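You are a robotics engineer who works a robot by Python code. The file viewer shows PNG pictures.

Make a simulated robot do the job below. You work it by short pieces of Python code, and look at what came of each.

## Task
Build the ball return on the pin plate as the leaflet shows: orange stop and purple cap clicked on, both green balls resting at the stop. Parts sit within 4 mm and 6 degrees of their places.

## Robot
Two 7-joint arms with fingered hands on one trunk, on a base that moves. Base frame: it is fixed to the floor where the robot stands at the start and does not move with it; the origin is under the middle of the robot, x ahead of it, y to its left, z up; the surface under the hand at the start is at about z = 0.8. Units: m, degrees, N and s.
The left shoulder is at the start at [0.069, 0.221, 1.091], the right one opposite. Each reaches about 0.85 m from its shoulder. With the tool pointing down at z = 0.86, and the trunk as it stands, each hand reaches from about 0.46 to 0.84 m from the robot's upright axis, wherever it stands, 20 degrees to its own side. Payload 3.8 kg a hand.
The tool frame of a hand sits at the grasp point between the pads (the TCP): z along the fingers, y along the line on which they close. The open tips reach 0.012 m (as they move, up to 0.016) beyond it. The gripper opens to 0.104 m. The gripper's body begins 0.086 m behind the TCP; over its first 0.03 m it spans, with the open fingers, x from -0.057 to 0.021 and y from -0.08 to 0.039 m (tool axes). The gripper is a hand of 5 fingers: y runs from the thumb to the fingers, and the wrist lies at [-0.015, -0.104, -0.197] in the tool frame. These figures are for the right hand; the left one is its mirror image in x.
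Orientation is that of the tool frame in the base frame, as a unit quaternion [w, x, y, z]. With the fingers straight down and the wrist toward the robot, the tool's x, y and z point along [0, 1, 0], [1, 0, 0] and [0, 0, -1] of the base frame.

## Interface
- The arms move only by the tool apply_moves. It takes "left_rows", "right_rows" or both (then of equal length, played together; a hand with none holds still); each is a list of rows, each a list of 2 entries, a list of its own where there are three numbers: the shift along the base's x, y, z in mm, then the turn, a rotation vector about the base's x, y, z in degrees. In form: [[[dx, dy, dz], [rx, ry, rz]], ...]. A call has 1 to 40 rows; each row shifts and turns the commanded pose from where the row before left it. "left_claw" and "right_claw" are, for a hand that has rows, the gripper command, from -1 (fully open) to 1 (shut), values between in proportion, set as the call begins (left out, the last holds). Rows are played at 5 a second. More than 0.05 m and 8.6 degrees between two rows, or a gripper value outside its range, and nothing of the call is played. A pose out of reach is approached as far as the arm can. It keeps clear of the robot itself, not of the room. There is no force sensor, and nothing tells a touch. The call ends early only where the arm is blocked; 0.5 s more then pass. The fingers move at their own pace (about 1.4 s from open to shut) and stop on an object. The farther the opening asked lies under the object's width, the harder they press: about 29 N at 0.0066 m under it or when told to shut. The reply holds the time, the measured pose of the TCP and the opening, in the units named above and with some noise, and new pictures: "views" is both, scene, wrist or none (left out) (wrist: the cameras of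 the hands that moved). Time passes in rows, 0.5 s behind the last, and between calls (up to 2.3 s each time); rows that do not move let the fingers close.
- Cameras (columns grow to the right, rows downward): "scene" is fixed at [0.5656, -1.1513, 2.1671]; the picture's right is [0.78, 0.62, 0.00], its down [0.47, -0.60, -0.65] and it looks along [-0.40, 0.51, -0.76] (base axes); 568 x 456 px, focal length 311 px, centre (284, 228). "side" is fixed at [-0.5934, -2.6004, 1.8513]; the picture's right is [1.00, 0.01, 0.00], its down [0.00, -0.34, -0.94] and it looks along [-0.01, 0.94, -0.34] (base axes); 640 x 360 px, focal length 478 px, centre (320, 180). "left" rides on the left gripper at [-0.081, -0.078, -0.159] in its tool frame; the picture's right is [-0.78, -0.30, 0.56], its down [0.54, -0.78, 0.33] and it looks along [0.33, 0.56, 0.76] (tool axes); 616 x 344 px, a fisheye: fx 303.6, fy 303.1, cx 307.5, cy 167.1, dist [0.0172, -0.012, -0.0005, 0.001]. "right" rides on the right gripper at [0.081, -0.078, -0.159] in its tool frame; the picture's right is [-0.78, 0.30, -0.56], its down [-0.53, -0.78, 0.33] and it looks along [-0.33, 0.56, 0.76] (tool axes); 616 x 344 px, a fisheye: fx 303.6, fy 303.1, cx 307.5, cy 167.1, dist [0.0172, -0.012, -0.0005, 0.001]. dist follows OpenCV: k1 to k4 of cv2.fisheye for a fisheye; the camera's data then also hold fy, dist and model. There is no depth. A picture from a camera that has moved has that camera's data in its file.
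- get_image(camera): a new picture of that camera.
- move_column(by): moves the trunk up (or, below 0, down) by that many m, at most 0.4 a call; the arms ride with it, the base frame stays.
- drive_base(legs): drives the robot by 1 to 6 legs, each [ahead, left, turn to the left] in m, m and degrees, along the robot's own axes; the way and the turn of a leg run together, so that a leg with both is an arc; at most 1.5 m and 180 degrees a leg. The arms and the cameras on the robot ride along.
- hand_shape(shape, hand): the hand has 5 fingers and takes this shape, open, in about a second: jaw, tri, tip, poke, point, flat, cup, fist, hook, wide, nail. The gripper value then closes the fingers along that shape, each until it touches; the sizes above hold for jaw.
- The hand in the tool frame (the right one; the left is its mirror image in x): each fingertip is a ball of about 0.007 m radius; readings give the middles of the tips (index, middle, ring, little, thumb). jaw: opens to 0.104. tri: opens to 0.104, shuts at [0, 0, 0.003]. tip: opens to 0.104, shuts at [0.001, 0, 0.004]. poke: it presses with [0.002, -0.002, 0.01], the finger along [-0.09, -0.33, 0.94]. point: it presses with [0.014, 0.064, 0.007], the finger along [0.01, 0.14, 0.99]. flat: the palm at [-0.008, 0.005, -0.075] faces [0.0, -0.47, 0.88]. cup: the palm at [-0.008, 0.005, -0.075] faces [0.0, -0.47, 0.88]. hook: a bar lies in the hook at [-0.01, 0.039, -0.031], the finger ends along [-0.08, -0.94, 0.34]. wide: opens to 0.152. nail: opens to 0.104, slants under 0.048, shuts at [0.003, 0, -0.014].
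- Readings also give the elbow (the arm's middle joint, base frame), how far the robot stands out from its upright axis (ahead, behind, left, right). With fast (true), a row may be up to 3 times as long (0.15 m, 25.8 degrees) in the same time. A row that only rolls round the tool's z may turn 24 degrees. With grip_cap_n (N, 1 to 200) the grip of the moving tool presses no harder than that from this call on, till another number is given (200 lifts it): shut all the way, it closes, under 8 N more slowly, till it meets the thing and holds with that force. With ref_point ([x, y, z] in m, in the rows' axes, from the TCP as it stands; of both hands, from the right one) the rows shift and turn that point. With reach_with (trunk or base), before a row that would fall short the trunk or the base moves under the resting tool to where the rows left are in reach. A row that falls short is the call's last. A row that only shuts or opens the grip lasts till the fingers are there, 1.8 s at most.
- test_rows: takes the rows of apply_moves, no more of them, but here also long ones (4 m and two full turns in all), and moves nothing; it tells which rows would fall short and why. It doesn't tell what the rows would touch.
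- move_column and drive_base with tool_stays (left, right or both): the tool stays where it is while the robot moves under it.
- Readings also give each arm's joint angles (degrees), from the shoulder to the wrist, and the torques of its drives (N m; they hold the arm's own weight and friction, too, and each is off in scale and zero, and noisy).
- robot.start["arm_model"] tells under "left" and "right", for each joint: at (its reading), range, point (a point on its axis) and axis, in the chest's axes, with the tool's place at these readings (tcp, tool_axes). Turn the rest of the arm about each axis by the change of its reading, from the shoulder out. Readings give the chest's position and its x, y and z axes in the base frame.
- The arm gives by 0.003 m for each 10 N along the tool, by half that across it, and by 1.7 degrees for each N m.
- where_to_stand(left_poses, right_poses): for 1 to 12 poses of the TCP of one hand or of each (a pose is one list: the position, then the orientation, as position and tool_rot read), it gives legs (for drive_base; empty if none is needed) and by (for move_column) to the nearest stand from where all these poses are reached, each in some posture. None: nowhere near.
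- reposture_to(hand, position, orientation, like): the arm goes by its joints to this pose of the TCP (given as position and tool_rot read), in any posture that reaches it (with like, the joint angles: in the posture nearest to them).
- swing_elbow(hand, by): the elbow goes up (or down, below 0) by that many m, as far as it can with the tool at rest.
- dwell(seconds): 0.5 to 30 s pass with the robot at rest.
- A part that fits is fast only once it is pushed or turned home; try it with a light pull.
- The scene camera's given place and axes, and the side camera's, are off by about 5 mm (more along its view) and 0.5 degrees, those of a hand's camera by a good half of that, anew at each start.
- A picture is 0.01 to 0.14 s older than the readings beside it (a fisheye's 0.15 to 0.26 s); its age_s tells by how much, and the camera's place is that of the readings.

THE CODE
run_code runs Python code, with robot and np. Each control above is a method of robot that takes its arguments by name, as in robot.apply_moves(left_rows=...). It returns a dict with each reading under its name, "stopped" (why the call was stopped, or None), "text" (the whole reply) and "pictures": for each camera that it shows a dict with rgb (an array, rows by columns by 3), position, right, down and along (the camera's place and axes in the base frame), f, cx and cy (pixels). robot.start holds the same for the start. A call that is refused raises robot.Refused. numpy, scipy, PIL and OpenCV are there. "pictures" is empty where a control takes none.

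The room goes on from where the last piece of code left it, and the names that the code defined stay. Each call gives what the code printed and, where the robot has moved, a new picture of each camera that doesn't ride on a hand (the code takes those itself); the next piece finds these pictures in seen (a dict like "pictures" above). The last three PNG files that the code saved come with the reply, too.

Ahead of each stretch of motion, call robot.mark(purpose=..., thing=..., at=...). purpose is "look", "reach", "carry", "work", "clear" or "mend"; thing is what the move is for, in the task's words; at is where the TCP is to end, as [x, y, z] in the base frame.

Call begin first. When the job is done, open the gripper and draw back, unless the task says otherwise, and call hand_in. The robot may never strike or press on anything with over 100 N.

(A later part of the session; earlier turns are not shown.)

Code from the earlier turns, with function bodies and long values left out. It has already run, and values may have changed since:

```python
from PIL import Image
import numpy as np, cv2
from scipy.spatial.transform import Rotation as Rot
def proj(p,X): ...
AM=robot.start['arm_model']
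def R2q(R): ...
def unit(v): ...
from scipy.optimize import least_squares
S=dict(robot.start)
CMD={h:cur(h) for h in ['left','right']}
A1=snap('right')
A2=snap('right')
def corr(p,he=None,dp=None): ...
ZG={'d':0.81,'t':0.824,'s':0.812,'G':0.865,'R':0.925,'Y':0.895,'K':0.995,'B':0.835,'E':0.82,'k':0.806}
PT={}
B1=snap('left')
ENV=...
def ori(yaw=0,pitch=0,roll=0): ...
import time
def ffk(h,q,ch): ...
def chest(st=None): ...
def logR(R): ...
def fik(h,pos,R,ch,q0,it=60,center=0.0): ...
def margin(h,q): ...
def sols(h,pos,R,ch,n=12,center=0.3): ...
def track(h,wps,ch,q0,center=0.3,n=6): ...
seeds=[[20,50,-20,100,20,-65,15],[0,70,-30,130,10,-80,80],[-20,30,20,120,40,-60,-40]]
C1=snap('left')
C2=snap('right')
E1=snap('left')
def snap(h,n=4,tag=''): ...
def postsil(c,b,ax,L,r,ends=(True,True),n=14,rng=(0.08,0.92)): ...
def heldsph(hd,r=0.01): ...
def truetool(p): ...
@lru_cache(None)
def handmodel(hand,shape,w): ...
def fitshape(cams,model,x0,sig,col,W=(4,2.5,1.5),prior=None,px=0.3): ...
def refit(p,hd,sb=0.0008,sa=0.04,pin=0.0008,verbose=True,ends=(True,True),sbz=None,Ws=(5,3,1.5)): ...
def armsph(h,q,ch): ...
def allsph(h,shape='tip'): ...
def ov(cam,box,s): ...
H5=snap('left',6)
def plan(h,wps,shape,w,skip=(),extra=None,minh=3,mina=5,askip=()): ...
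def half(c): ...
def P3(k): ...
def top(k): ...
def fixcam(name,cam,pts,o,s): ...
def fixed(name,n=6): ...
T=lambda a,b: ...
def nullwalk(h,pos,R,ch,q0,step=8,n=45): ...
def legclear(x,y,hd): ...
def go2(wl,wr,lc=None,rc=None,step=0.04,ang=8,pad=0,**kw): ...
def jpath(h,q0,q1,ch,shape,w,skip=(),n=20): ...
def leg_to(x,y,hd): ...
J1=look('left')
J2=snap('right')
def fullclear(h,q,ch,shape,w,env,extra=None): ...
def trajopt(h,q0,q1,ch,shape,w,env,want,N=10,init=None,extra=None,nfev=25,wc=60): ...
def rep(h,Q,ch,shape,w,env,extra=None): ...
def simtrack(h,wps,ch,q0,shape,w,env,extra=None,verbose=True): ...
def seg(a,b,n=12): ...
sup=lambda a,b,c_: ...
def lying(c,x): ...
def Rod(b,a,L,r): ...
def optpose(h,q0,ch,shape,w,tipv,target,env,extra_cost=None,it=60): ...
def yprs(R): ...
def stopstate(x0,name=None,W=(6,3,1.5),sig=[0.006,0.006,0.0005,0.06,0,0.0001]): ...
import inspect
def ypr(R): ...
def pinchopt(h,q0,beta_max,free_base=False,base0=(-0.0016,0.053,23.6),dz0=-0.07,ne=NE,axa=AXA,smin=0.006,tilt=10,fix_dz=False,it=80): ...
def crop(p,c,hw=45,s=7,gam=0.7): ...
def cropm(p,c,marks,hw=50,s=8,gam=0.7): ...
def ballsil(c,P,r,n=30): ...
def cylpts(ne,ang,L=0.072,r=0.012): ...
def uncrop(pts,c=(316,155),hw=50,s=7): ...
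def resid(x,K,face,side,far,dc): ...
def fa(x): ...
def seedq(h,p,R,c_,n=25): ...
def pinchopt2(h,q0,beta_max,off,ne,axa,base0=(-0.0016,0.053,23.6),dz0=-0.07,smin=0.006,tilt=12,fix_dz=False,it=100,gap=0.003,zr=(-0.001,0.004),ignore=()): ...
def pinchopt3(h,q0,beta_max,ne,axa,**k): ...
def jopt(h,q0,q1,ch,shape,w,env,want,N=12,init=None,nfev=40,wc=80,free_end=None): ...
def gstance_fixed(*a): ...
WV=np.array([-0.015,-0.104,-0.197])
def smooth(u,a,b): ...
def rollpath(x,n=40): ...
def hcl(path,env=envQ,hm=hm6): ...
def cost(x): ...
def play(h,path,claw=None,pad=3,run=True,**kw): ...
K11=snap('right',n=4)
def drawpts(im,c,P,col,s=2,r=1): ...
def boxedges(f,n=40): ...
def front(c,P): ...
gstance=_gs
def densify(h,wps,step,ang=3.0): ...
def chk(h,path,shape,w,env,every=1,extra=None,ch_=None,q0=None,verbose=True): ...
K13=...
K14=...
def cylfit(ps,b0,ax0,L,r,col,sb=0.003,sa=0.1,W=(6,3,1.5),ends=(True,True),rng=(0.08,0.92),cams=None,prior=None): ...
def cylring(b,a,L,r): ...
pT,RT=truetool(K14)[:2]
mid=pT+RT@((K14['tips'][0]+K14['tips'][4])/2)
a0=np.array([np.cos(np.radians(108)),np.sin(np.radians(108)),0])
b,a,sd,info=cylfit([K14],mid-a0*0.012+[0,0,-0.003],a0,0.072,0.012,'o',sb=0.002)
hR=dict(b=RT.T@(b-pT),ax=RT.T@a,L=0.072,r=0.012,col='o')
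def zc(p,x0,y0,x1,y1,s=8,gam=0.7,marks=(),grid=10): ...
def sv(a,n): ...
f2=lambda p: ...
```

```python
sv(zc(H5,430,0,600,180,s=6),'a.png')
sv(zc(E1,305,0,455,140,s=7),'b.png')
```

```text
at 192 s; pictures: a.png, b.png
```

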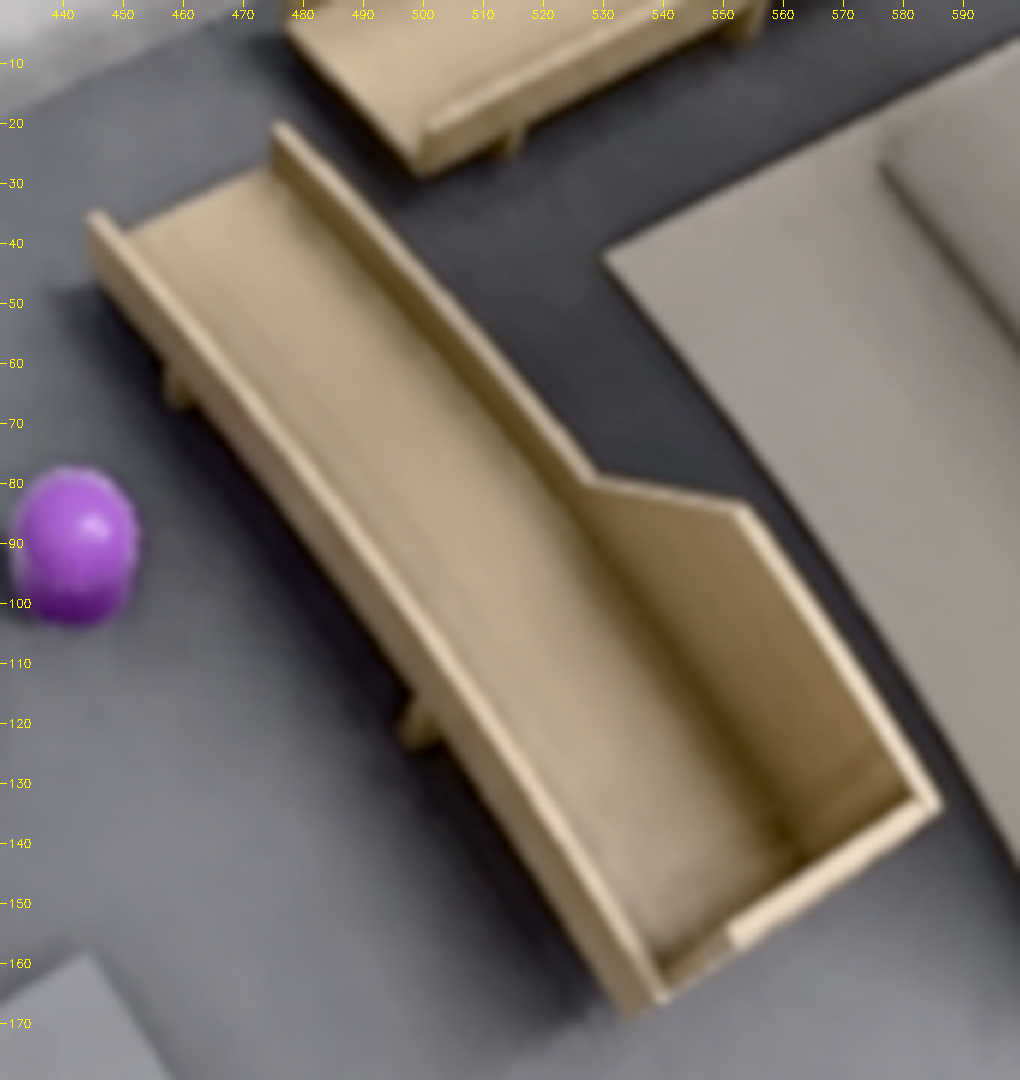

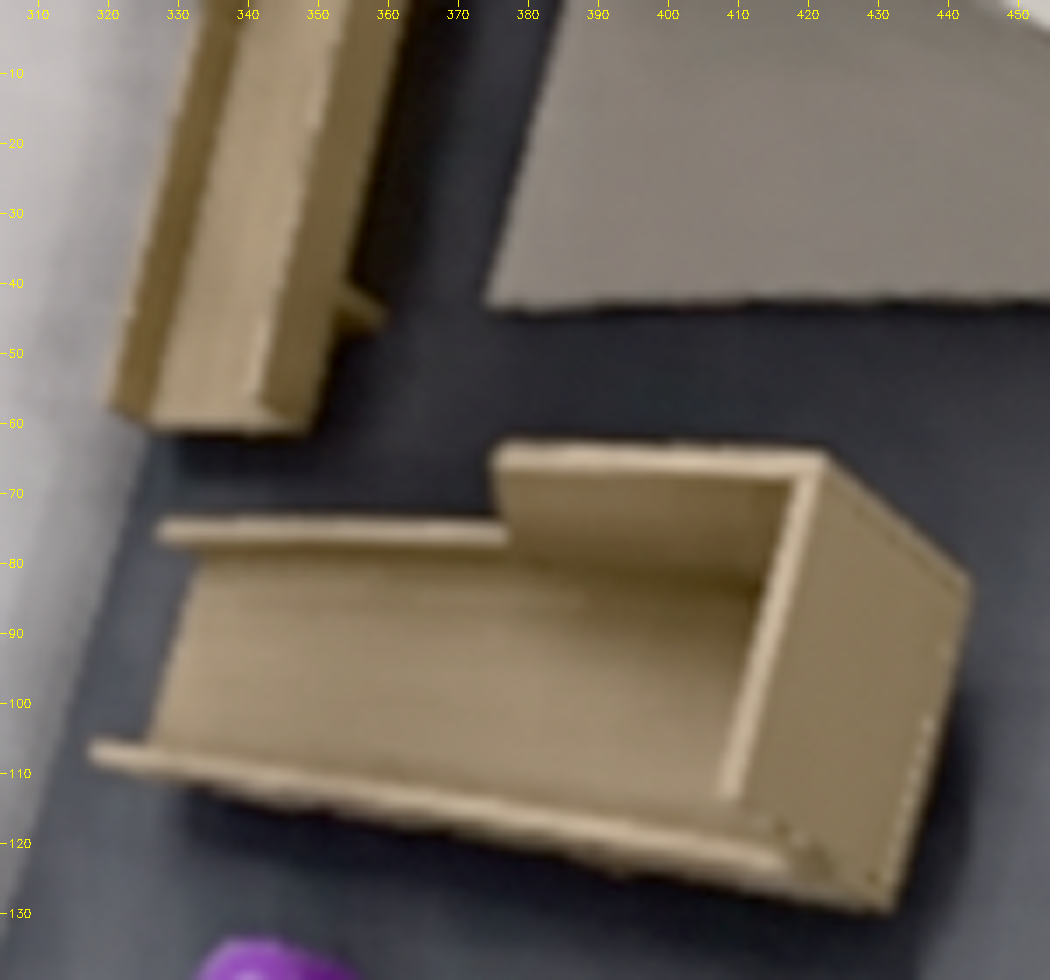

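```python
def uv_(x0,y0,s): return lambda x,y:(x0+x/s-0.5,y0+y/s-0.5)
RP=dict(L=0.175,W=0.05,t=0.003,hw=0.016,he=0.048,lr=0.06,zb=0.022,sg=0.06,xh=0.06,xl=0.14,wf=0.022,lf=0.004)
def rpts(P):
    L,W,t,hw,he,lr=[P[k] for k in('L','W','t','hw','he','lr')]; w=W/2
    D=dict(Ebl=(0,w,0),Ebr=(0,-w,0),Etl=(0,w,he),Etr=(0,-w,he),Rt_o=(lr,-w,he),Rt_i=(lr,-w+t,he),Rb_i=(lr,-w+t,hw),Rb_o=(lr,-w,hw),Lr_o=(L,-w,hw),Lr_i=(L,-w+t,hw),Ll_o=(L,w,hw),Ll_i=(L,w-t,hw),Llb=(L,w,0),Lrb=(L,-w,0),Lfr=(L,-w+t,t),Hl=(0,w,hw),Hl2=(t,w,hw),Hfr=(t,-w+t,t))
    s,c=np.sin(P['sg']),np.cos(P['sg'])
    o={k:np.array([a*c+n*s,y,P['zb']-a*s+n*c]) for k,(a,y,n) in D.items()}
    for nm,x in(('FH',P['xh']),('FL',P['xl'])):
        for sn,sy in(('l',1),('r',-1)):
            o[nm+sn+'0']=np.array([x-P['lf'],sy*P['wf'],0]); o[nm+sn+'1']=np.array([x+P['lf'],sy*P['wf'],0])
    return o
def Rz(a): return Rot.from_euler('z',a).as_matrix()
RO=[]
def addr(p,ramp,f,d):
    for k,xy in d.items(): RO.append((p,ramp,k,np.array(f(*xy))))
addr(K13,'B',uv_(55,85,8),dict(Ebl=(1143,752),Ebr=(1462,470),Etl=(985,422),Etr=(1326,160),Rt_o=(1062,88),Rt_i=(1050,102),Rb_i=(1062,280),Lr_o=(820,195),Lr_i=(810,210),Ll_o=(588,372),Ll_i=(600,360),Llb=(630,443),Lfr=(838,268),FHl0=(978,718),FLl0=(740,550)))
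addr(K13,'A',uv_(55,85,8),dict(Ll_i=(533,232),Lr_o=(615,280),Lrb=(650,355),FLr0=(545,518),FLr1=(568,498)))
addr(K11,'B',uv_(85,145,9),dict(Ebl=(1068,648),Ebr=(1288,345),Etl=(850,415),Etr=(1075,120),Rt_o=(875,115),Rt_i=(872,128),Lr_o=(738,232),Ll_o=(580,440),Llb=(632,500),Lfr=(772,288),FHl0=(968,658),FLl0=(752,560)))
addr(K11,'A',uv_(85,145,9),dict(Ll_i=(512,320),Lr_o=(582,357),Lrb=(638,405),FLr0=(585,578)))
addr(H5,'A',uv_(430,0,6),dict(Lr_o=(280,120),Lr_i=(270,128),Ll_o=(87,219),Ll_i=(98,210),Lfr=(270,170),Rb_i=(590,487),Rt_i=(735,517),Rt_o=(750,508),Etr=(942,805),Etl=(742,947),Hl=(655,1007),Ebl=(628,1020),FHl0=(412,748),FHl1=(400,730),FLl0=(175,410),FLl1=(165,397)))
addr(H5,'B',uv_(430,0,6),dict(Llb=(420,180),Ll_o=(428,140),Lrb=(285,35),FLl1=(503,162),FHl0=(755,42)))
addr(E1,'A',uv_(305,0,7),dict(Lr_o=(160,520),Lr_i=(157,542),Ll_i=(92,740),Ll_o=(88,762),Lfr=(200,562),Rb_i=(508,545),Rt_i=(492,472),Rt_o=(497,443),Etr=(828,453),Ebr=(972,580),Ebl=(892,912),Etl=(738,803)))
addr(E1,'B',uv_(305,0,7),dict(Lr_o=(103,403),Ll_o=(262,405),Llb=(308,433),FLl1=(383,330)))
addr(J2,'C',uv_(0,0,7),dict(Etr=(920,63),Etl=(1035,290),Ll_o=(195,980),Llb=(155,1005),Hfr=(770,183),Hl2=(932,365)))
addr(J2,'D',uv_(0,0,7),dict(Rt_o=(238,65),Rb_o=(262,115),FHr0=(97,265),FLr0=(440,70)))
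RPOSE=dict(A=[0.61,0.30,np.radians(4)],B=[0.81,0.09,np.radians(94)],C=[0.40,-0.04,np.radians(-86)],D=[0.32,-0.21,np.radians(94)])
ZB=0.7995
def fitramps():
    pics=list({id(o[0]):o[0] for o in RO}.values()); cs={id(p):corr(p) for p in pics}; ix={id(p):i for i,p in enumerate(pics)}
    keys=list(RP); rk=list(RPOSE); n0=len(keys); n1=n0+3*len(rk)
    def un(x): return dict(zip(keys,x[:n0])),{k:x[n0+3*i:n0+3*i+3] for i,k in enumerate(rk)},x[n1],x[n1+1:].reshape(-1,6)
    def f(x):
        P,po,zb,dc=un(x); pts=rpts(P); out=[]
        for p,r_,k,uv in RO:
            X=Rz(po[r_][2])@pts[k]+[po[r_][0],po[r_][1],zb]; c=cs[id(p)]; d=dc[ix[id(p)]]
            X=c['position']+Rot.from_rotvec(d[3:]).apply(X-c['position']-d[:3])
            out.append((np.ravel(proj(c,X[None]))-uv)/0.6)
        return np.r_[np.concatenate(out),(dc[:,:3]/0.0012).ravel(),(dc[:,3:]/0.003).ravel(),(zb-0.7995)/0.001]
    x0=np.r_[[RP[k] for k in keys],np.concatenate([RPOSE[k] for k in rk]),ZB,np.zeros(6*len(pics))]
    r=least_squares(f,x0,loss='soft_l1',x_scale=0.001); P,po,zb,dc=un(r.x); sd=np.sqrt(np.diag(np.linalg.inv(r.jac.T@r.jac)))
    e=r.fun[:2*len(RO)].reshape(-1,2)*0.6
    print('rms',np.sqrt((e**2).mean()),[(o[1],o[2],ee.round(1)) for o,ee in zip(RO,e) if np.abs(ee).max()>1.5])
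    print({k:(round(P[k]*1000,1),round(s*1000,1)) for k,s in zip(keys,sd)},'slope',np.degrees(P['sg']),'zb',zb)
    for i,k in enumerate(rk): print(k,po[k][:2],np.degrees(po[k][2]),sd[n0+3*i:n0+3*i+3])
    return P,po,zb
RP,RPOSE,ZB=fitramps()
```

```text
rms 2.6816100918641177 [('B', 'Ebl', array([ 1.7, -0.5])), ('B', 'Ebr', array([ 1.9, -0.1])), ('B', 'Etl', array([-3.5,  0.3])), ('B', 'Etr', array([-0.4, -1.7])), ('B', 'Rt_o', array([0.2, 2.2])), ('B', 'Rt_i', array([-0.5,  2. ])), ('B', 'Rb_i', array([9.9, 2.4])), ('B', 'Etl', array([-2.2,  1.4])), ('A', 'Rb_i', array([12.8, 16.8])), ('A', 'Rt_i', array([-4.3, -2.4])), ('A', 'Rt_o', array([-4.9, -2. ])), ('A', 'Etl', array([-3.7,  0.4])), ('A', 'Hl', array([ 1.6, -0.1])), ('A', 'Ebl', array([1.5, 2.4])), ('A', 'Rb_i', array([14.5, -0.4])), ('A', 'Rt_o', array([-0.1,  1.7])), ('A', 'Ebr', array([ 2. , -0.1])), ('A', 'Ebl', array([ 1.6, -0.6])), ('A', 'Etl', array([-1.7,  1.6])), ('C', 'Etl', array([0.3, 2.1])), ('D', 'Rt_o', array([ 2.6, -0.8])), ('D', 'Rb_o', array([-14.4,   7.2]))]
{'L': (np.float64(175.4), np.float64(0.7)), 'W': (np.float64(47.6), np.float64(0.4)), 't': (np.float64(2.8), np.float64(0.3)), 'hw': (np.float64(15.2), np.float64(0.4)), 'he': (np.float64(42.0), np.float64(0.6)), 'lr': (np.float64(57.6), np.float64(0.9)), 'zb': (np.float64(24.6), np.float64(0.8)), 'sg': (np.float64(73.0), np.float64(4.3)), 'xh': (np.float64(66.5), np.float64(0.7)), 'xl': (np.float64(146.2), np.float64(0.8)), 'wf': (np.float64(23.4), np.float64(0.4)), 'lf': (np.float64(2.2), np.float64(0.3))} slope 4.179879317005226 zb 0.8003425888121559
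A [0.5961 0.3062] 4.1048081110780945 [0.001  0.001  0.0038]
B [0.7946 0.0946] 94.04380803467662 [0.001  0.0013 0.0039]
C [ 0.406  -0.0444] -88.22964284538911 [0.0018 0.0021 0.0054]
D [ 0.3207 -0.2274] 93.15272626796005 [0.0021 0.0019 0.0136]
at 192 s; pictures: none, as the robot has not moved
```

```python
RP.update(lr2=0.078,ye=0.018,he2=0.042)
def rpts(P):
    L,W,t,hw,he,lr,lr2=[P[k] for k in('L','W','t','hw','he','lr','lr2')]; w=W/2
    D=dict(Ebl=(0,w,0),Ebr=(0,-w,0),Etl=(0,P['ye'],P['he2']),Etr=(0,-w,he),Rt_o=(lr,-w,he),Rt_i=(lr,-w+t,he),Rb_i=(lr2,-w+t,hw),Rb_o=(lr2,-w,hw),Lr_o=(L,-w,hw),Lr_i=(L,-w+t,hw),Ll_o=(L,w,hw),Ll_i=(L,w-t,hw),Llb=(L,w,0),Lrb=(L,-w,0),Lfr=(L,-w+t,t),Hl=(0,w,hw),Hl2=(t,w,hw),Hfr=(t,-w+t,t))
    s,c=np.sin(P['sg']),np.cos(P['sg'])
    o={k:np.array([a*c+n*s,y,P['zb']-a*s+n*c]) for k,(a,y,n) in D.items()}
    for nm,x in(('FH',P['xh']),('FL',P['xl'])):
        for sn,sy in(('l',1),('r',-1)):
            o[nm+sn+'0']=np.array([x-P['lf'],sy*P['wf'],0]); o[nm+sn+'1']=np.array([x+P['lf'],sy*P['wf'],0])
    return o
RP,RPOSE,ZB=fitramps()
REDGES=[('Ebl','Ebr'),('Ebr','Etr'),('Etr','Etl'),('Etl','Hl'),('Hl','Ebl'),('Etr','Rt_o'),('Rt_o','Rb_o'),('Rb_o','Lr_o'),('Lr_o','Lrb'),('Lrb','Ebr'),('Hl','Ll_o'),('Ll_o','Llb'),('Llb','Ebl'),('Llb','Lrb'),('FHl0','FHr0'),('FLl0','FLr0')]
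def rwire(R,p,n=15):
    pts=rpts(RP); return np.vstack([np.linspace(pts[a],pts[b],n) for a,b in REDGES])@R.T+p
def rpose(k): return Rz(RPOSE[k][2]),np.array([RPOSE[k][0],RPOSE[k][1],ZB])
sv(zc(H5,430,0,600,180,s=6,marks=[(proj(corr(H5),rwire(*rpose(k))),(255,0,0)) for k in 'AB']),'a.png')
sv(zc(K13,55,85,245,185,s=8,marks=[(proj(corr(K13),rwire(*rpose(k))),(255,0,0)) for k in 'AB']),'b.png')
sv(zc(A2,60,0,330,200,s=5,gam=0.8),'c.png')
```

```text
rms 0.7338488469480375 [('B', 'Etr', array([-2. , -3.3])), ('B', 'Etr', array([-2. , -0.7])), ('A', 'Rt_o', array([-1.9,  0. ])), ('A', 'Etl', array([-1.8, -0.5])), ('A', 'Ebl', array([1. , 2.8])), ('B', 'Lrb', array([-0.6, -1.8])), ('A', 'Etr', array([-3. , -0.3])), ('C', 'Etl', array([-1.5,  0.4]))]
{'L': (np.float64(175.4), np.float64(0.8)), 'W': (np.float64(48.0), np.float64(0.4)), 't': (np.float64(2.8), np.float64(0.3)), 'hw': (np.float64(14.5), np.float64(0.4)), 'he': (np.float64(43.8), np.float64(0.6)), 'lr': (np.float64(53.9), np.float64(0.8)), 'zb': (np.float64(24.9), np.float64(0.7)), 'sg': (np.float64(72.1), np.float64(4.0)), 'xh': (np.float64(66.6), np.float64(0.7)), 'xl': (np.float64(146.3), np.float64(0.8)), 'wf': (np.float64(23.0), np.float64(0.4)), 'lf': (np.float64(2.1), np.float64(0.3)), 'lr2': (np.float64(79.6), np.float64(0.7)), 'ye': (np.float64(20.4), np.float64(0.5)), 'he2': (np.float64(40.5), np.float64(0.6))} slope 4.129955095963625 zb 0.800257181242553
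A [0.5961 0.3075] 3.8687990998796655 [0.001  0.001  0.0036]
B [0.7937 0.0949] 93.75641086685827 [0.001  0.0013 0.0035]
C [ 0.4064 -0.0444] -88.41727559157565 [0.0018 0.0021 0.0059]
D [ 0.3206 -0.2281] 93.02785393542848 [0.0018 0.0018 0.012 ]
at 192 s; pictures: a.png, b.png, c.png
```

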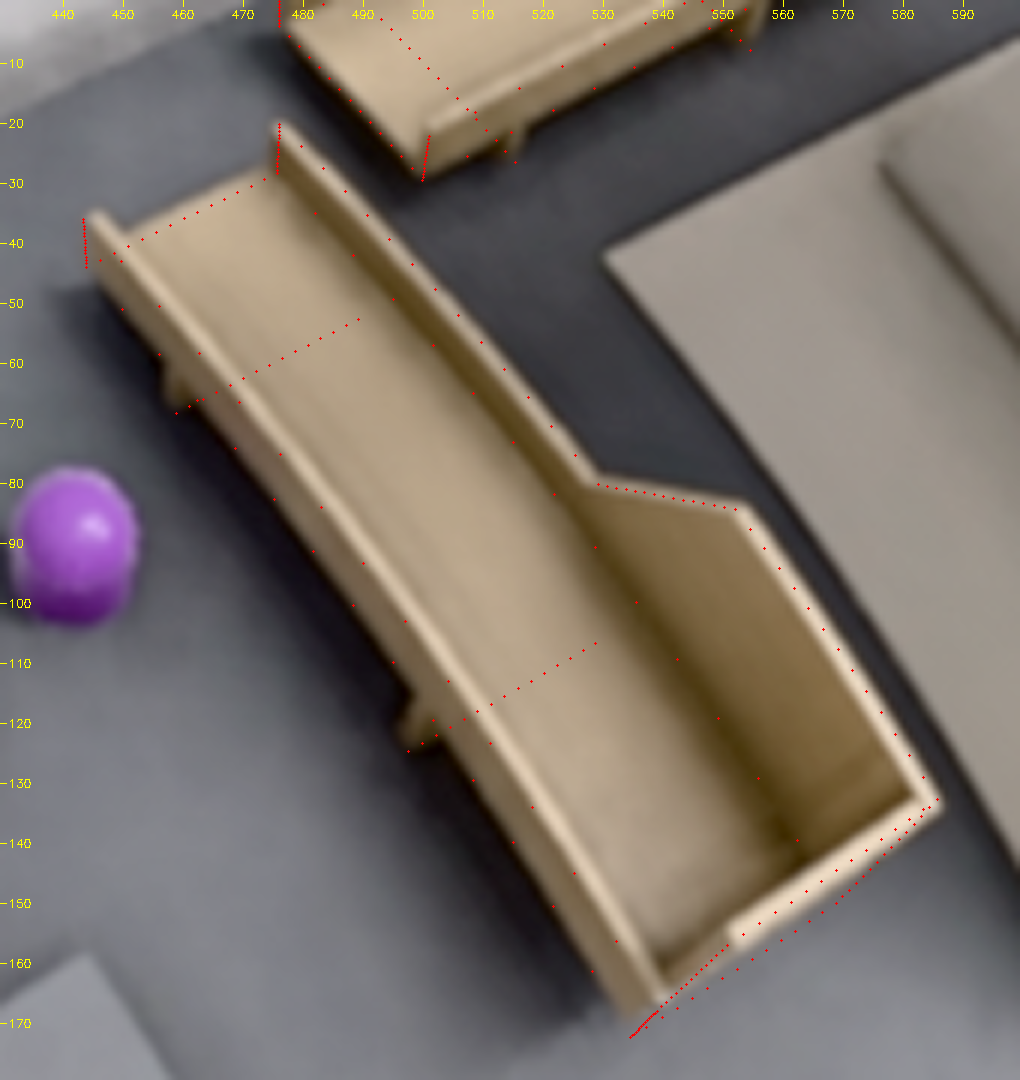

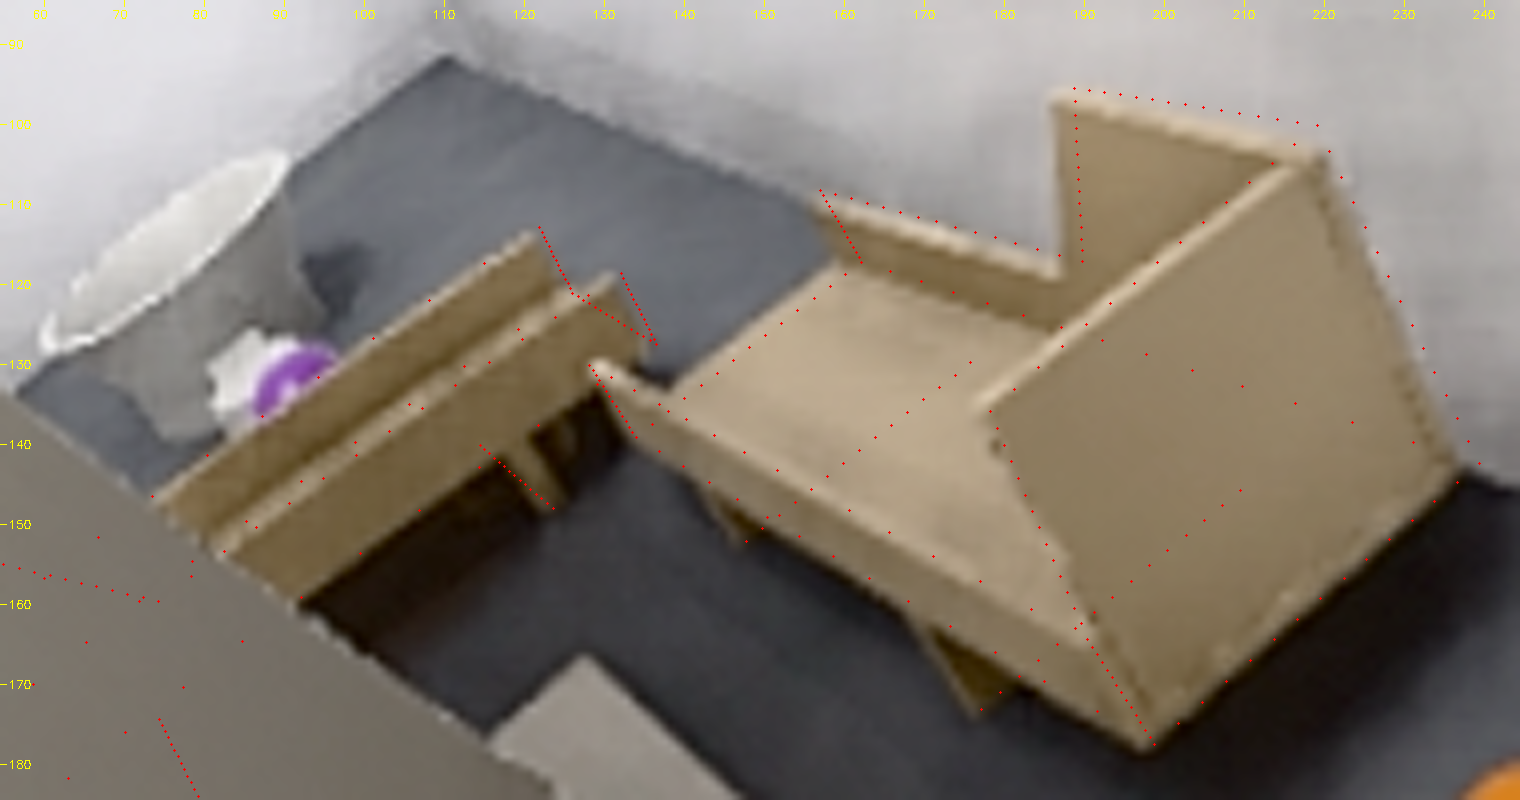

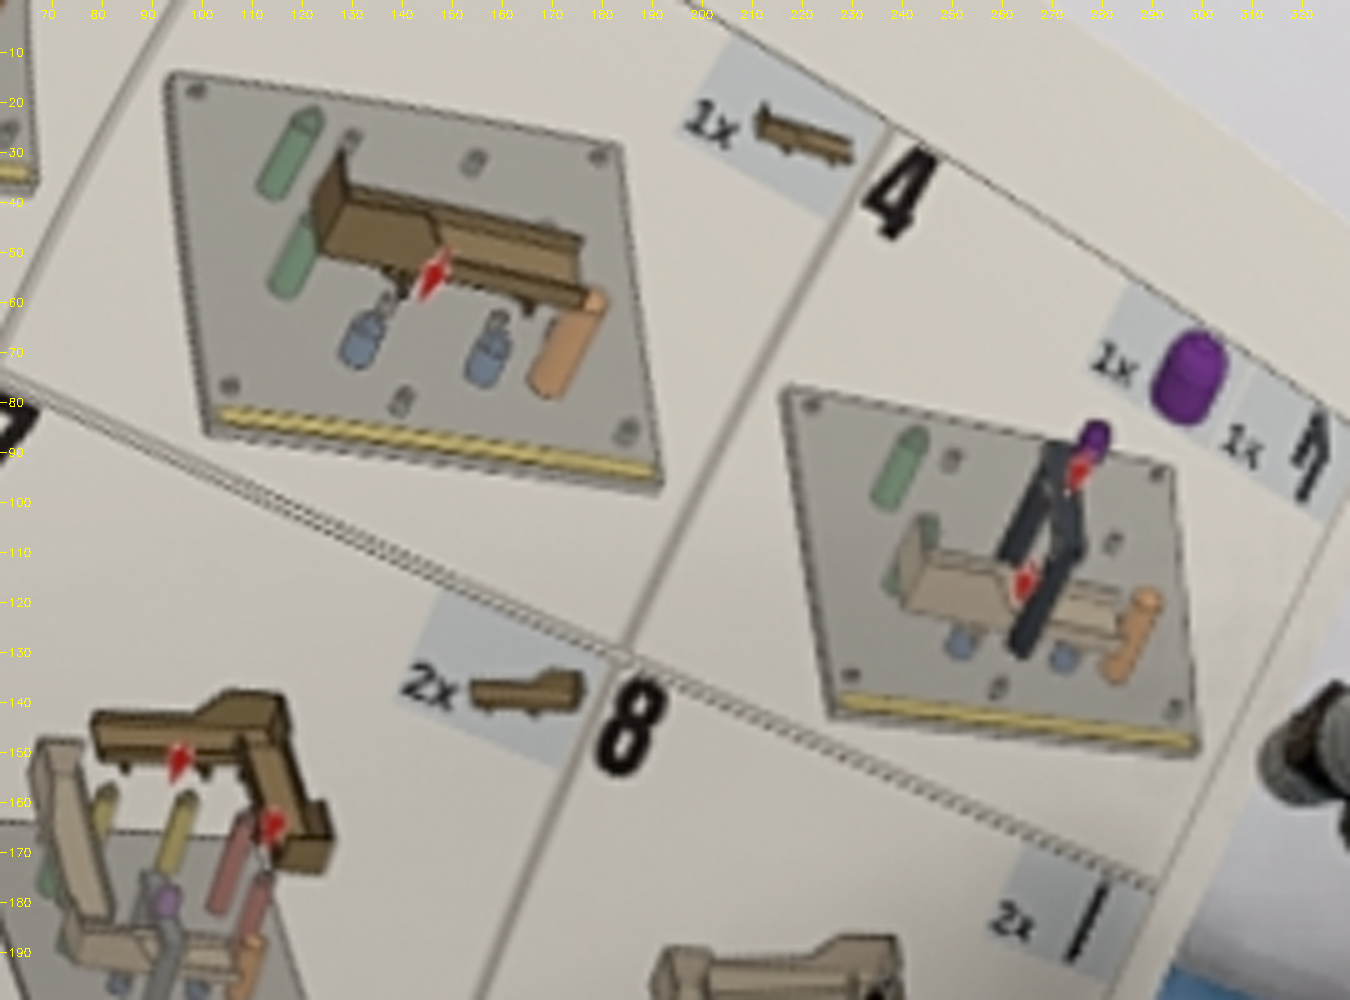

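```python
print({k:np.round(v,4) for k,v in PT.items()},ZG)
def P7(p,R): return [*map(float,p),*map(float,R2q(R))]
RPZ={'pickC':([0.409,-0.129,0.826],ori(2,10,0)),'blue':([0.302,0.177,0.86],ori(4,10,0)),'pickBr':([0.4895,-0.08,0.905],ori(-10,10,0)),'plBr':([0.303,0.172,0.915],ori(94,10,0)),'pickD':([0.316,-0.143,0.826],ori(3,10,0)),'green':([0.409,0.2435,0.89],ori(94,10,0))}
LPZ={'stop':([0.3095,0.0729,0.872],ori(-35,10,0)),'cap':([0.72,0.374,0.815],ori(10,25,0)),'plCap':([0.303,0.172,0.945],ori(-25,25,0))}
o=robot.where_to_stand(right_poses=[P7(*v) for v in RPZ.values()]); print(o['text'][:300])
o=robot.where_to_stand(right_poses=[P7(*v) for v in RPZ.values()],left_poses=[P7(*LPZ[k]) for k in('stop','plCap')]); print(o['text'][:300])
o=robot.where_to_stand(right_poses=[P7(*v) for v in RPZ.values()],left_poses=[P7(*v) for v in LPZ.values()]); print(o['text'][:300])
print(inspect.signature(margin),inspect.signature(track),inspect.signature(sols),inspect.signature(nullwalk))
print(seeds if np.size(seeds)<100 else 'many')
```

```text
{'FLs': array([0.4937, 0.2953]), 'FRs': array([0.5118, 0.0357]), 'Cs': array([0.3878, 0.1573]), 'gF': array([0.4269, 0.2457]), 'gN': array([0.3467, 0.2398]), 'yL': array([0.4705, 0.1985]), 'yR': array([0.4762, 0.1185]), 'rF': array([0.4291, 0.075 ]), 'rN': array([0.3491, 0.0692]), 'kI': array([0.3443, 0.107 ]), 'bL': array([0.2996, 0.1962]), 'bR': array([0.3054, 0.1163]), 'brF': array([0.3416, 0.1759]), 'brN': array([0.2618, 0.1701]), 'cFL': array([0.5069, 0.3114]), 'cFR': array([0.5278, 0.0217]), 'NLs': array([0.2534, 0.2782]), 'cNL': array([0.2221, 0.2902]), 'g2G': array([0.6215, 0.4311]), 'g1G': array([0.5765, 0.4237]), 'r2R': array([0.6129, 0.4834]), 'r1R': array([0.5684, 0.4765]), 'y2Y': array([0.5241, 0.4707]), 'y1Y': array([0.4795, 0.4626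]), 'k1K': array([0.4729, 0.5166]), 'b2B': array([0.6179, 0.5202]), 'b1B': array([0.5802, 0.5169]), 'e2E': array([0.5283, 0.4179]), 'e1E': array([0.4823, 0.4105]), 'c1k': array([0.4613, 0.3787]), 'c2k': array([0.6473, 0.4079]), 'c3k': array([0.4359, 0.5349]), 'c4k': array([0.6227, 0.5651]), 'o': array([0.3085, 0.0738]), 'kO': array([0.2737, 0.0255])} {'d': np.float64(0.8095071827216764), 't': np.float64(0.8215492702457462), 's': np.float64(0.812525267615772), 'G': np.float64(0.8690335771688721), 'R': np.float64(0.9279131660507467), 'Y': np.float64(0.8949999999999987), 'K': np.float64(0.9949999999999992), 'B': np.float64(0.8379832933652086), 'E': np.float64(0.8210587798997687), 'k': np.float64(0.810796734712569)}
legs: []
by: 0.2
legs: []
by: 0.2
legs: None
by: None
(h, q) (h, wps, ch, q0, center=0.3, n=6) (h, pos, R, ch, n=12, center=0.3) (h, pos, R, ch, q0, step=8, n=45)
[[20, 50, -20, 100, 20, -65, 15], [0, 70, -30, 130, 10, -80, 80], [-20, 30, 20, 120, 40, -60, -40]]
at 192 s; pictures: scene, side
```

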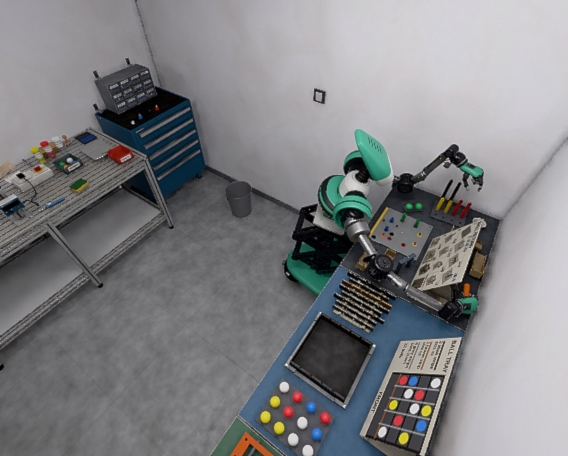

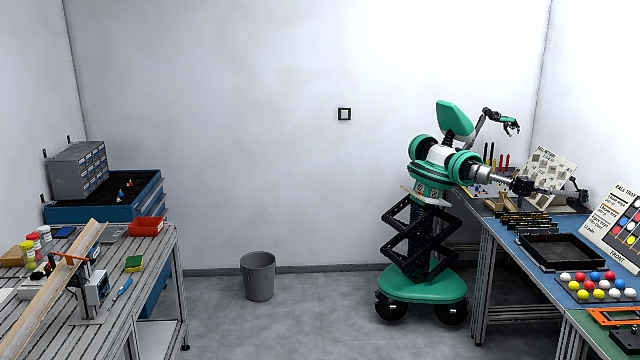

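```python
def trunkcl(h,qq,c_,shape='tip',w=0.05):
    p,R=ffk(h,qq,c_)[:2]; hm=np.array(handmodel(h,shape,w)); A=armsph(h,qq,c_)[9:]
    P=np.vstack([hm[:,:3]@R.T+p,A[:,:3]]); rr=np.r_[hm[:,3],A[:,3]]
    Lc=(P-c_[0])@c_[1]
    d1=np.linalg.norm(np.c_[Lc[:,0]-0.02,np.maximum(0,np.abs(Lc[:,1])-0.06),Lc[:,2]-np.clip(Lc[:,2],-0.25,0.3)],axis=1)-0.13
    sy=0.2 if h=='right' else -0.2
    d2=np.linalg.norm(Lc-[0.04,sy,0],axis=1)-0.09
    return (np.minimum(d1,d2)-rr).min()
def mrg(h,qq):
    rg=np.array(AM[h]['range'],float); return np.minimum(qq-rg[:,0],rg[:,1]-qq).min()
SEEDS=[[20,50,-20,100,20,-65,15],[0,70,-30,130,10,-80,80],[40,20,-30,90,30,-60,20],[60,30,-40,70,20,-70,60]]
def bestq(h,p,R,c_,seeds_=SEEDS):
    out=[]
    for s0 in seeds_:
        o=fik(h,np.array(p),R,c_,np.array(s0,float),center=0.3)
        if o[1]:
            qq=o[0]; A=armsph(h,qq,c_); wl=(ENV['wallL'](A[:,:3])-A[:,3]).min()
            out.append((min(mrg(h,qq),trunkcl(h,qq,c_)*400,wl*400),qq,trunkcl(h,qq,c_),wl))
    return max(out,key=lambda o:o[0]) if out else None
t0=time.time()
for base in [(-0.0016,0.053,23.6),(-0.08,0.08,0),(-0.08,0.08,10),(-0.14,0.08,0),(-0.12,0.05,10)]:
    for dz in (0.0,0.12,0.22):
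        c_=gstance(*base,dz); row=[]
        for h,D_ in(('right',RPZ),('left',LPZ)):
            for k,(p,R) in D_.items():
                o=bestq(h,p,R,c_); row.append('%s:%s'%(k,'--' if o is None else '%d'%o[0]))
        print(base,dz,' '.join(row))
print(time.time()-t0)
```

```text
(-0.0016, 0.053, 23.6) 0.0 pickC:-- blue:-53 pickBr:-- plBr:-- pickD:-- green:24 stop:-13 cap:29 plCap:--
(-0.0016, 0.053, 23.6) 0.12 pickC:3 blue:-23 pickBr:6 plBr:10 pickD:-- green:39 stop:2 cap:-- plCap:--
(-0.0016, 0.053, 23.6) 0.22 pickC:24 blue:-7 pickBr:22 plBr:24 pickD:17 green:56 stop:7 cap:-- plCap:5
(-0.08, 0.08, 0) 0.0 pickC:9 blue:-4 pickBr:25 plBr:28 pickD:-- green:32 stop:1 cap:43 plCap:--
(-0.08, 0.08, 0) 0.12 pickC:29 blue:12 pickBr:39 plBr:41 pickD:13 green:26 stop:17 cap:-- plCap:--
(-0.08, 0.08, 0) 0.22 pickC:49 blue:6 pickBr:53 plBr:46 pickD:34 green:13 stop:31 cap:-- plCap:4
(-0.08, 0.08, 10) 0.0 pickC:2 blue:-35 pickBr:16 plBr:19 pickD:-- green:46 stop:9 cap:32 plCap:--
(-0.08, 0.08, 10) 0.12 pickC:22 blue:15 pickBr:30 plBr:32 pickD:8 green:41 stop:24 cap:-- plCap:5
(-0.08, 0.08, 10) 0.22 pickC:42 blue:13 pickBr:46 plBr:47 pickD:29 green:32 stop:32 cap:-- plCap:14
(-0.14, 0.08, 0) 0.0 pickC:22 blue:10 pickBr:29 plBr:41 pickD:3 green:25 stop:12 cap:-- plCap:--
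(-0.14, 0.08, 0) 0.12 pickC:42 blue:27 pickBr:45 plBr:44 pickD:23 green:12 stop:28 cap:-- plCap:2
(-0.14, 0.08, 0) 0.22 pickC:58 blue:12 pickBr:47 plBr:39 pickD:43 green:-- stop:33 cap:-- plCap:11
(-0.12, 0.05, 10) 0.0 pickC:10 blue:3 pickBr:24 plBr:30 pickD:-- green:38 stop:14 cap:-- plCap:--
(-0.12, 0.05, 10) 0.12 pickC:30 blue:22 pickBr:38 plBr:44 pickD:13 green:30 stop:30 cap:-- plCap:12
(-0.12, 0.05, 10) 0.22 pickC:50 blue:12 pickBr:52 plBr:50 pickD:34 green:-- stop:40 cap:-- plCap:23
12.511673927307129
at 192 s; pictures: none, as the robot has not moved
```

```python
envX={k:ENV[k] for k in ['leaflet','bench','support','wallB','leafbase','sign','bridge','strips','rampC','rampD']}
ex=heldsph(hR,0.012)
wpsX=[(np.array([0.790,-0.068,0.854]),ori(20,14,60),0.008),(np.array([0.787,-0.115,0.885]),ori(20,16,66),0.012),(np.array([0.778,-0.150,0.97]),ori(22,14,68),0.02),
      (np.array([0.765,-0.175,1.06]),ori(24,10,70),0.022),(np.array([0.725,-0.19,1.135]),ori(24,8,72),0.024),(np.array([0.57,-0.12,1.165]),ori(22,5,75),0.028)]
path=densify('right',wpsX,0.02,ang=4)
ok,CL,qq=chk('right',path,'tip',0.024,envX,every=2,extra=ex)
print(ok,len(path),(CL.min(0)*1000).round())
```

```text
0 True [ 91.  61. -84.  46. -17.  55. 149.] [ 0.792  -0.0445  0.8347] {'leaflet': 8, 'bench': 17, 'support': 23, 'wallB': 8, 'leafbase': 25}
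2 True [ 90.  62. -82.  45. -14.  57. 147.] [ 0.791  -0.0563  0.8444] {'leaflet': 4, 'bench': 27, 'support': 23, 'wallB': 11}
4 True [ 89.  63. -81.  44. -11.  60. 145.] [ 0.79  -0.068  0.854] {'leaflet': 10, 'support': 25, 'wallB': 13}
6 True [ 89.  62. -80.  39.  -9.  65. 145.] [ 0.7888 -0.0868  0.8664] {'leaflet': 26, 'support': 29, 'wallB': 15}
8 True [ 89.  60. -79.  32.  -8.  71. 145.] [ 0.7876 -0.1056  0.8788] {'wallB': 16}
10 True [ 92.  60. -79.  27.  -8.  76. 147.] [ 0.7852 -0.122   0.902 ] {'wallB': 19}
12 True [ 97.  59. -80.  23. -11.  81. 151.] [ 0.7816 -0.136   0.936 ] {'wallB': 22}
14 True [103.  54. -81.  11. -14.  90. 154.] [ 0.778 -0.15   0.97 ] {'wallB': 26, 'sign': 29}
16 False [109.  52. -78.   5. -21.  95. 159.] [ 0.7728 -0.16    1.006 ] {'sign': 29}
18 False [112.  51. -28.   5. -74. 100. 165.] [ 0.7676 -0.17    1.042 ] {'leaflet': 9}
20 False [118.  51. -16.   4. -90. 103. 169.] [ 0.755  -0.1787  1.0788] {'leaflet': 1}
22 False [ 127.   52.   31.    3. -143.  104.  171.] [ 0.735  -0.1862  1.1162] {}
24 False [ 127.   50.   51.    3. -163.  108.  171.] [ 0.7029 -0.18    1.1393] {}
26 False [ 131.   49.   49.    3. -163.  112.  171.] [ 0.6586 -0.16    1.1479] {}
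28 False [ 134.   48.   48.    3. -163.  114.  171.] [ 0.6143 -0.14    1.1564] {}
30 False [ 138.   47.   46.    3. -163.  114.  171.] [ 0.57  -0.12   1.165] {}
False 31 [-3. 17. 23.  8. 25. 28. 67. 62. 50. 70.]
at 192 s; pictures: none, as the robot has not moved
```

```python
def bywr(wr,R): return np.array(wr)-R@WV
def wp(wr,ypr_,st): R=ori(*ypr_); return (bywr(wr,R),R,st)
wpsX=[(np.array([0.7915,-0.066,0.846]),ori(20,14,57),0.008),wp((0.715,-0.305,0.93),(16,16,64),0.012),wp((0.70,-0.325,0.975),(8,14,82),0.02),
      wp((0.675,-0.33,1.04),(2,10,104),0.022),wp((0.62,-0.325,1.085),(0,8,112),0.024),wp((0.48,-0.27,1.09),(8,5,110),0.028)]
for w_ in wpsX: print(w_[0],w_[1]@hR['ax'])
path=densify('right',wpsX,0.02,ang=4.5)
ok,CL,qq=chk('right',path,'tip',0.024,envX,every=2,extra=ex)
print(ok,len(path),(CL.min(0)*1000).round())
```

```text
[ 0.7915 -0.066   0.846 ] [-0.2235  0.9691  0.1044]
[ 0.7798 -0.0954  0.8886] [-0.1862  0.9567  0.2237]
[ 0.7755 -0.1153  0.988 ] [-0.0983  0.8589  0.5027]
[ 0.76   -0.1394  1.1193] [-0.0146  0.6204  0.7841]
[ 0.7108 -0.148   1.1863] [0.0235 0.5072 0.8615]
[ 0.5505 -0.0783  1.1802] [-0.0053  0.5411  0.8409]
0 True [ 91.  61. -84.  47. -17.  55. 148.] [ 0.7923 -0.0455  0.8339] {'leaflet': 7, 'bench': 17, 'support': 23, 'wallB': 9, 'leafbase': 25}
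2 True [ 90.  63. -82.  46. -14.  56. 146.] [ 0.7918 -0.0592  0.842 ] {'leaflet': 2, 'bench': 25, 'support': 23, 'wallB': 11}
4 True [ 89.  65. -81.  48. -11.  57. 145.] [ 0.7892 -0.0719  0.8545] {'leaflet': 5, 'support': 24, 'wallB': 15}
6 True [ 88.  68. -80.  50.  -9.  57. 146.] [ 0.7845 -0.0836  0.8716] {'leaflet': 11, 'support': 25, 'wallB': 21}
8 True [ 88.  71. -79.  52.  -6.  57. 146.] [ 0.7798 -0.0954  0.8886] {'leaflet': 25, 'support': 26, 'wallB': 28}
10 True [ 88.  73. -77.  54.  -3.  57. 150.] [ 0.7784 -0.102   0.9217] {}
12 True [ 89.  75. -76.  56.  -0.  57. 154.] [ 0.7769 -0.1086  0.9549] {}
14 True [ 89.  76. -75.  58.   3.  56. 158.] [ 0.7755 -0.1153  0.988 ] {}
16 True [ 90.  79. -74.  61.   7.  55. 162.] [ 0.7711 -0.1222  1.0255] {'leaflet': 26}
18 True [ 91.  81. -72.  63.  10.  53. 165.] [ 0.7667 -0.1291  1.063 ] {'leaflet': 5}
20 True [ 92.  82. -71.  66.  13.  50. 169.] [ 0.7622 -0.136   1.1006] {'leaflet': 8}
22 True [102.  86. -80.  72.  19.  47. 171.] [ 0.7477 -0.1415  1.1361] {'leaflet': 27}
24 False [ 169.   90. -144.   79.   23.   43.  171.] [ 0.7231 -0.1458  1.1696] {'leaflet': 30}
26 True [ 86.  99. -61.  91.  29.  39. 171.] [ 0.6879 -0.138   1.1855] {}
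28 True [ 87. 107. -64. 102.  35.  38. 168.] [ 0.6421 -0.1181  1.1837] {}
30 True [ 89. 113. -66. 113.  38.  36. 166.] [ 0.5963 -0.0982  1.182 ] {}
32 True [ 91. 120. -67. 122.  40.  35. 166.] [ 0.5505 -0.0783  1.1802] {}
False 33 [-1. 17. 23.  9. 25. 78. 95. 64. 59. 72.]
at 192 s; pictures: none, as the robot has not moved
```

```python
from scipy.interpolate import CubicSpline
def jspline(h,q0,q1,c_,shape,w,env,want,init,extra=None,n=36,nfev=30,lim=9,wl=1.0,dflt=0.03,ramp=7):
    hm=np.array(handmodel(h,shape,w)); 
    if extra is not None: hm=np.vstack([hm,extra])
    rg=np.array(AM[h]['range'],float); M=len(init); kn=np.linspace(0,1,M+2); u=np.linspace(0,1,n)
    wv=np.array([want.get(k,dflt) for k in env])
    def cls(Q):
        Ps=[]
        for qq in Q:
            p,R=ffk(h,qq,c_)[:2]; A=armsph(h,qq,c_)[10::2]; Ps.append(np.vstack([hm[:,:3]@R.T+p,A[:,:3]]))
        rr=np.r_[hm[:,3],A[:,3]]; Ps=np.array(Ps)
        return np.array([(f(Ps.reshape(-1,3)).reshape(len(Q),-1)-rr).min(1) for f in env.values()]).T
    e=cls([q0,q1]); i_=np.arange(n); rp=np.minimum(1,np.minimum(i_,i_[::-1])/ramp)[:,None]
    end=np.where(i_[:,None]<n/2,np.minimum(e[0],wv),np.minimum(e[1],wv)); W_=end+(wv-end)*rp
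    Qf=lambda x,u=u:CubicSpline(kn,np.vstack([q0,x.reshape(-1,7),q1]),bc_type='natural')(u)
    def f(x):
        Q=Qf(x); m=np.minimum(Q-rg[:,0],rg[:,1]-Q)
        return np.r_[(np.maximum(0,W_-cls(Q))*100).ravel(),np.maximum(0,lim-m).ravel()*0.3,np.maximum(0,25-Q[:,3])*0.1,np.diff(Q,axis=0).ravel()*0.03*wl]
    r=least_squares(f,np.array(init,float).ravel(),max_nfev=nfev,diff_step=1e-4,x_scale=10)
    return lambda u:Qf(r.x,u)
def retime(h,Qf,c_,stepf,ang=5.0):
    u=np.linspace(0,1,400); PR=[ffk(h,qq,c_)[:2] for qq in Qf(u)]
    ds=[max(np.linalg.norm(PR[i+1][0]-PR[i][0])/stepf(u[i]),np.degrees(np.linalg.norm(logR(PR[i+1][1]@PR[i][1].T)))/ang) for i in range(399)]
    s=np.r_[0,np.cumsum(ds)]; n=int(np.ceil(s[-1])); uu=np.interp(np.linspace(0,s[-1],n+1),s,u)
    PR=[ffk(h,qq,c_)[:2] for qq in Qf(uu)]
    dp=CMD[h][0]-PR[0][0]; dR=logR(CMD[h][1]@PR[0][1].T)
    return [(p+dp*max(0,1-i/6),Rot.from_rotvec(dR*max(0,1-i/6)).as_matrix()@R) for i,(p,R) in enumerate(PR)][1:]
ch=chest(); q=np.array(S['right_joint angles'],float)
R1=ori(10,8,85); p1=bywr((0.52,-0.26,1.12),R1); q1=fik('right',p1,R1,ch,np.array([95,100,-70,105,25,40,150.]))[0]; print(p1,q1)
t0=time.time()
Qf=jspline('right',q,q1,ch,'tip',0.024,envX,dict(wallB=0.018,leaflet=0.03,support=0.02,bench=0.02,leafbase=0.02),[[88,70,-80,50,-7,57,150],[92,78,-77,56,0,56,155],[100,85,-78,68,10,52,158]],extra=ex,ramp=9)
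path=retime('right',Qf,ch,lambda u:0.007+0.023*min(1,u/0.6))
ok,CL,qq=chk('right',path,'tip',0.024,envX,every=2,extra=ex)
print(ok,len(path),(CL.min(0)*1000).round(),time.time()-t0)
```

```text
[ 0.5874 -0.0475  1.1323] [ 68.6678 116.3128 -46.2637 113.5651  18.308   35.1479 170.7658]
Traceback (most recent call last):
  File "code133", line 31, in <module>
    Qf=jspline('right',q,q1,ch,'tip',0.024,envX,dict(wallB=0.018,leaflet=0.03,support=0.02,bench=0.02,leafbase=0.02),[[88,70,-80,50,-7,57,150],[92,78,-77,56,0,56,155],[100,85,-78,68,10,52,158]],extra=ex,ramp=9)
  File "code133", line 13, in jspline
    e=cls([q0,q1]); i_=np.arange(n); rp=np.minimum(1,np.minimum(i_,i_[::-1])/ramp)[:,None]
  File "code133", line 11, in cls
    rr=np.r_[hm[:,3],A[:,3]]; Ps=np.array(Ps)
                                 ~~~~~~~~^^^^
ValueError: setting an array element with a sequence. The requested array has an inhomogeneous shape after 1 dimensions. The detected shape was (2,) + inhomogeneous part.
at 192 s; pictures: none, as the robot has not moved
```

```python
def jspline(h,q0,q1,c_,shape,w,env,want,init,extra=None,n=36,nfev=30,lim=9,wl=1.0,dflt=0.03,ramp=7):
    hm=np.array(handmodel(h,shape,w)); 
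    if extra is not None: hm=np.vstack([hm,extra])
    rg=np.array(AM[h]['range'],float); M=len(init); kn=np.linspace(0,1,M+2); u=np.linspace(0,1,n)
    wv=np.array([want.get(k,dflt) for k in env])
    def cls(Q):
        Ps=[]
        for qq in Q:
            p,R=ffk(h,qq,c_)[:2]; Ps.append(np.vstack([np.c_[hm[:,:3]@R.T+p,hm[:,3]],armsph(h,qq,c_)[9:]]))
        ix=np.r_[0,np.cumsum([len(a) for a in Ps])[:-1]]; Ps=np.vstack(Ps)
        return np.array([np.minimum.reduceat(f(Ps[:,:3])-Ps[:,3],ix) for f in env.values()]).T
    e=cls([q0,q1]); i_=np.arange(n); rp=np.minimum(1,np.minimum(i_,i_[::-1])/ramp)[:,None]
    end=np.where(i_[:,None]<n/2,np.minimum(e[0],wv),np.minimum(e[1],wv)); W_=end+(wv-end)*rp
    Qf=lambda x,u=u:CubicSpline(kn,np.vstack([q0,x.reshape(-1,7),q1]),bc_type='natural')(u)
    def f(x):
        Q=Qf(x); m=np.minimum(Q-rg[:,0],rg[:,1]-Q)
        return np.r_[(np.maximum(0,W_-cls(Q))*100).ravel(),np.maximum(0,lim-m).ravel()*0.3,np.maximum(0,25-Q[:,3])*0.1,np.diff(Q,axis=0).ravel()*0.03*wl]
    r=least_squares(f,np.array(init,float).ravel(),max_nfev=nfev,diff_step=1e-4,x_scale=10)
    return lambda u:Qf(r.x,u)
R1=ori(10,14,72); p1=bywr((0.52,-0.25,1.15),R1); q1=fik('right',p1,R1,ch,np.array([105,100,-80,105,25,40,150.]))[0]; print(p1,q1)
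t0=time.time()
Qf=jspline('right',q,q1,ch,'tip',0.024,envX,dict(wallB=0.018,leaflet=0.03,support=0.02,bench=0.02,leafbase=0.02),[[88,70,-80,50,-7,57,150],[92,78,-77,56,0,56,155],[100,85,-78,68,10,52,158]],extra=ex,ramp=9)
path=retime('right',Qf,ch,lambda u:0.007+0.023*min(1,u/0.6))
ok,CL,qq=chk('right',path,'tip',0.024,envX,every=2,extra=ex)
print(ok,len(path),(CL.min(0)*1000).round(),time.time()-t0)
```

```text
[ 0.5971 -0.0414  1.1299] [ 61.5283 118.3315 -36.7759 112.3879   9.051   32.5659 170.5607]
0 True [ 91.  60. -84.  45. -15.  56. 150.] [ 0.7924 -0.0451  0.8343] {'leaflet': 13, 'bench': 15, 'support': 23, 'wallB': 9, 'leafbase': 25}
2 True [ 88.  60. -81.  41.  -8.  60. 152.] [ 0.7923 -0.0616  0.8463] {'leaflet': 25, 'bench': 16, 'support': 25, 'wallB': 13}
4 True [ 85.  62. -79.  40.  -3.  63. 155.] [ 0.7893 -0.0819  0.8646] {'bench': 25, 'support': 27, 'wallB': 22}
6 True [ 86.  68. -79.  48.  -1.  61. 162.] [ 0.7787 -0.0984  0.8941] {'support': 28}
8 True [ 88.  74. -78.  56.  -1.  57. 163.] [ 0.7743 -0.1021  0.9377] {}
10 True [ 90.  75. -74.  59.  -0.  53. 157.] [ 0.7814 -0.1018  0.983 ] {}
12 True [ 91.  76. -71.  60.   2.  50. 150.] [ 0.7898 -0.1033  1.0235] {'wallB': 21}
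14 True [ 92.  76. -68.  61.   4.  47. 142.] [ 0.796  -0.1086  1.0648] {'leaflet': 27, 'wallB': 16}
16 True [ 92.  78. -64.  64.   8.  43. 134.] [ 0.7939 -0.122   1.1117] {'wallB': 23}
18 True [ 91.  88. -62.  75.  13.  39. 135.] [ 0.7566 -0.1408  1.1483] {}
20 True [ 91.  98. -61.  89.   9.  36. 149.] [ 0.7017 -0.1304  1.1594] {}
22 True [ 87. 104. -56. 100.  -1.  34. 166.] [ 0.6547 -0.0986  1.1559] {}
24 True [ 69. 113. -41. 108.   4.  33. 170.] [ 0.6154 -0.0607  1.141 ] {}
25 True [ 62. 118. -37. 112.   8.  33. 171.] [ 0.5971 -0.0415  1.13  ] {}
True 26 [13. 15. 23.  9. 25. 81. 89. 54. 47. 62.] 37.98852872848511
at 192 s; pictures: none, as the robot has not moved
```

```python
pth=path[:22]
if CL[:22].min()>0.007:
    robot.mark(purpose='mend',thing='orange stop',at=list(map(float,pth[-1][0])))
    play('right',pth,pad=1); print(S['right_fingertips'])
    K15=snap('right',n=1)
    sv(f2(K15),'a.png')
print(leg_to(-0.09,0.075,6),legclear(-0.045,0.064,15),legclear(-0.09,0.075,6),S['trunk travel left (down, up)'])
```

```text
right t 197.5 pos [ 0.6765 -0.1163  1.1573] err mm [-0.3 -0.5 -2. ] rot err [ 0. -0. -0.] w 0.0211 q [93.1, 100.9, -60.9, 94.0, 1.4, 34.9, 159.4] elbow [0.2671, -0.3867, 1.0394] tq [8.97, 1.38, 7.34, -1.31, 0.76, 0.08, -0.41] stopped None
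[[0.0005, 0.022, 0.0041], [-0.0086, -0.0024, -0.0592], [-0.0242, -0.0049, -0.0665], [-0.0371, -0.0055, -0.0701], [0.0007, -0.0117, 0.0023]]
[-0.08016217460086054, 0.044024401653386204, -17.6] 0.07814223731652052 0.1314351275462406 [-0.115, 0.341]
at 197 s; pictures: scene, side, a.png
```

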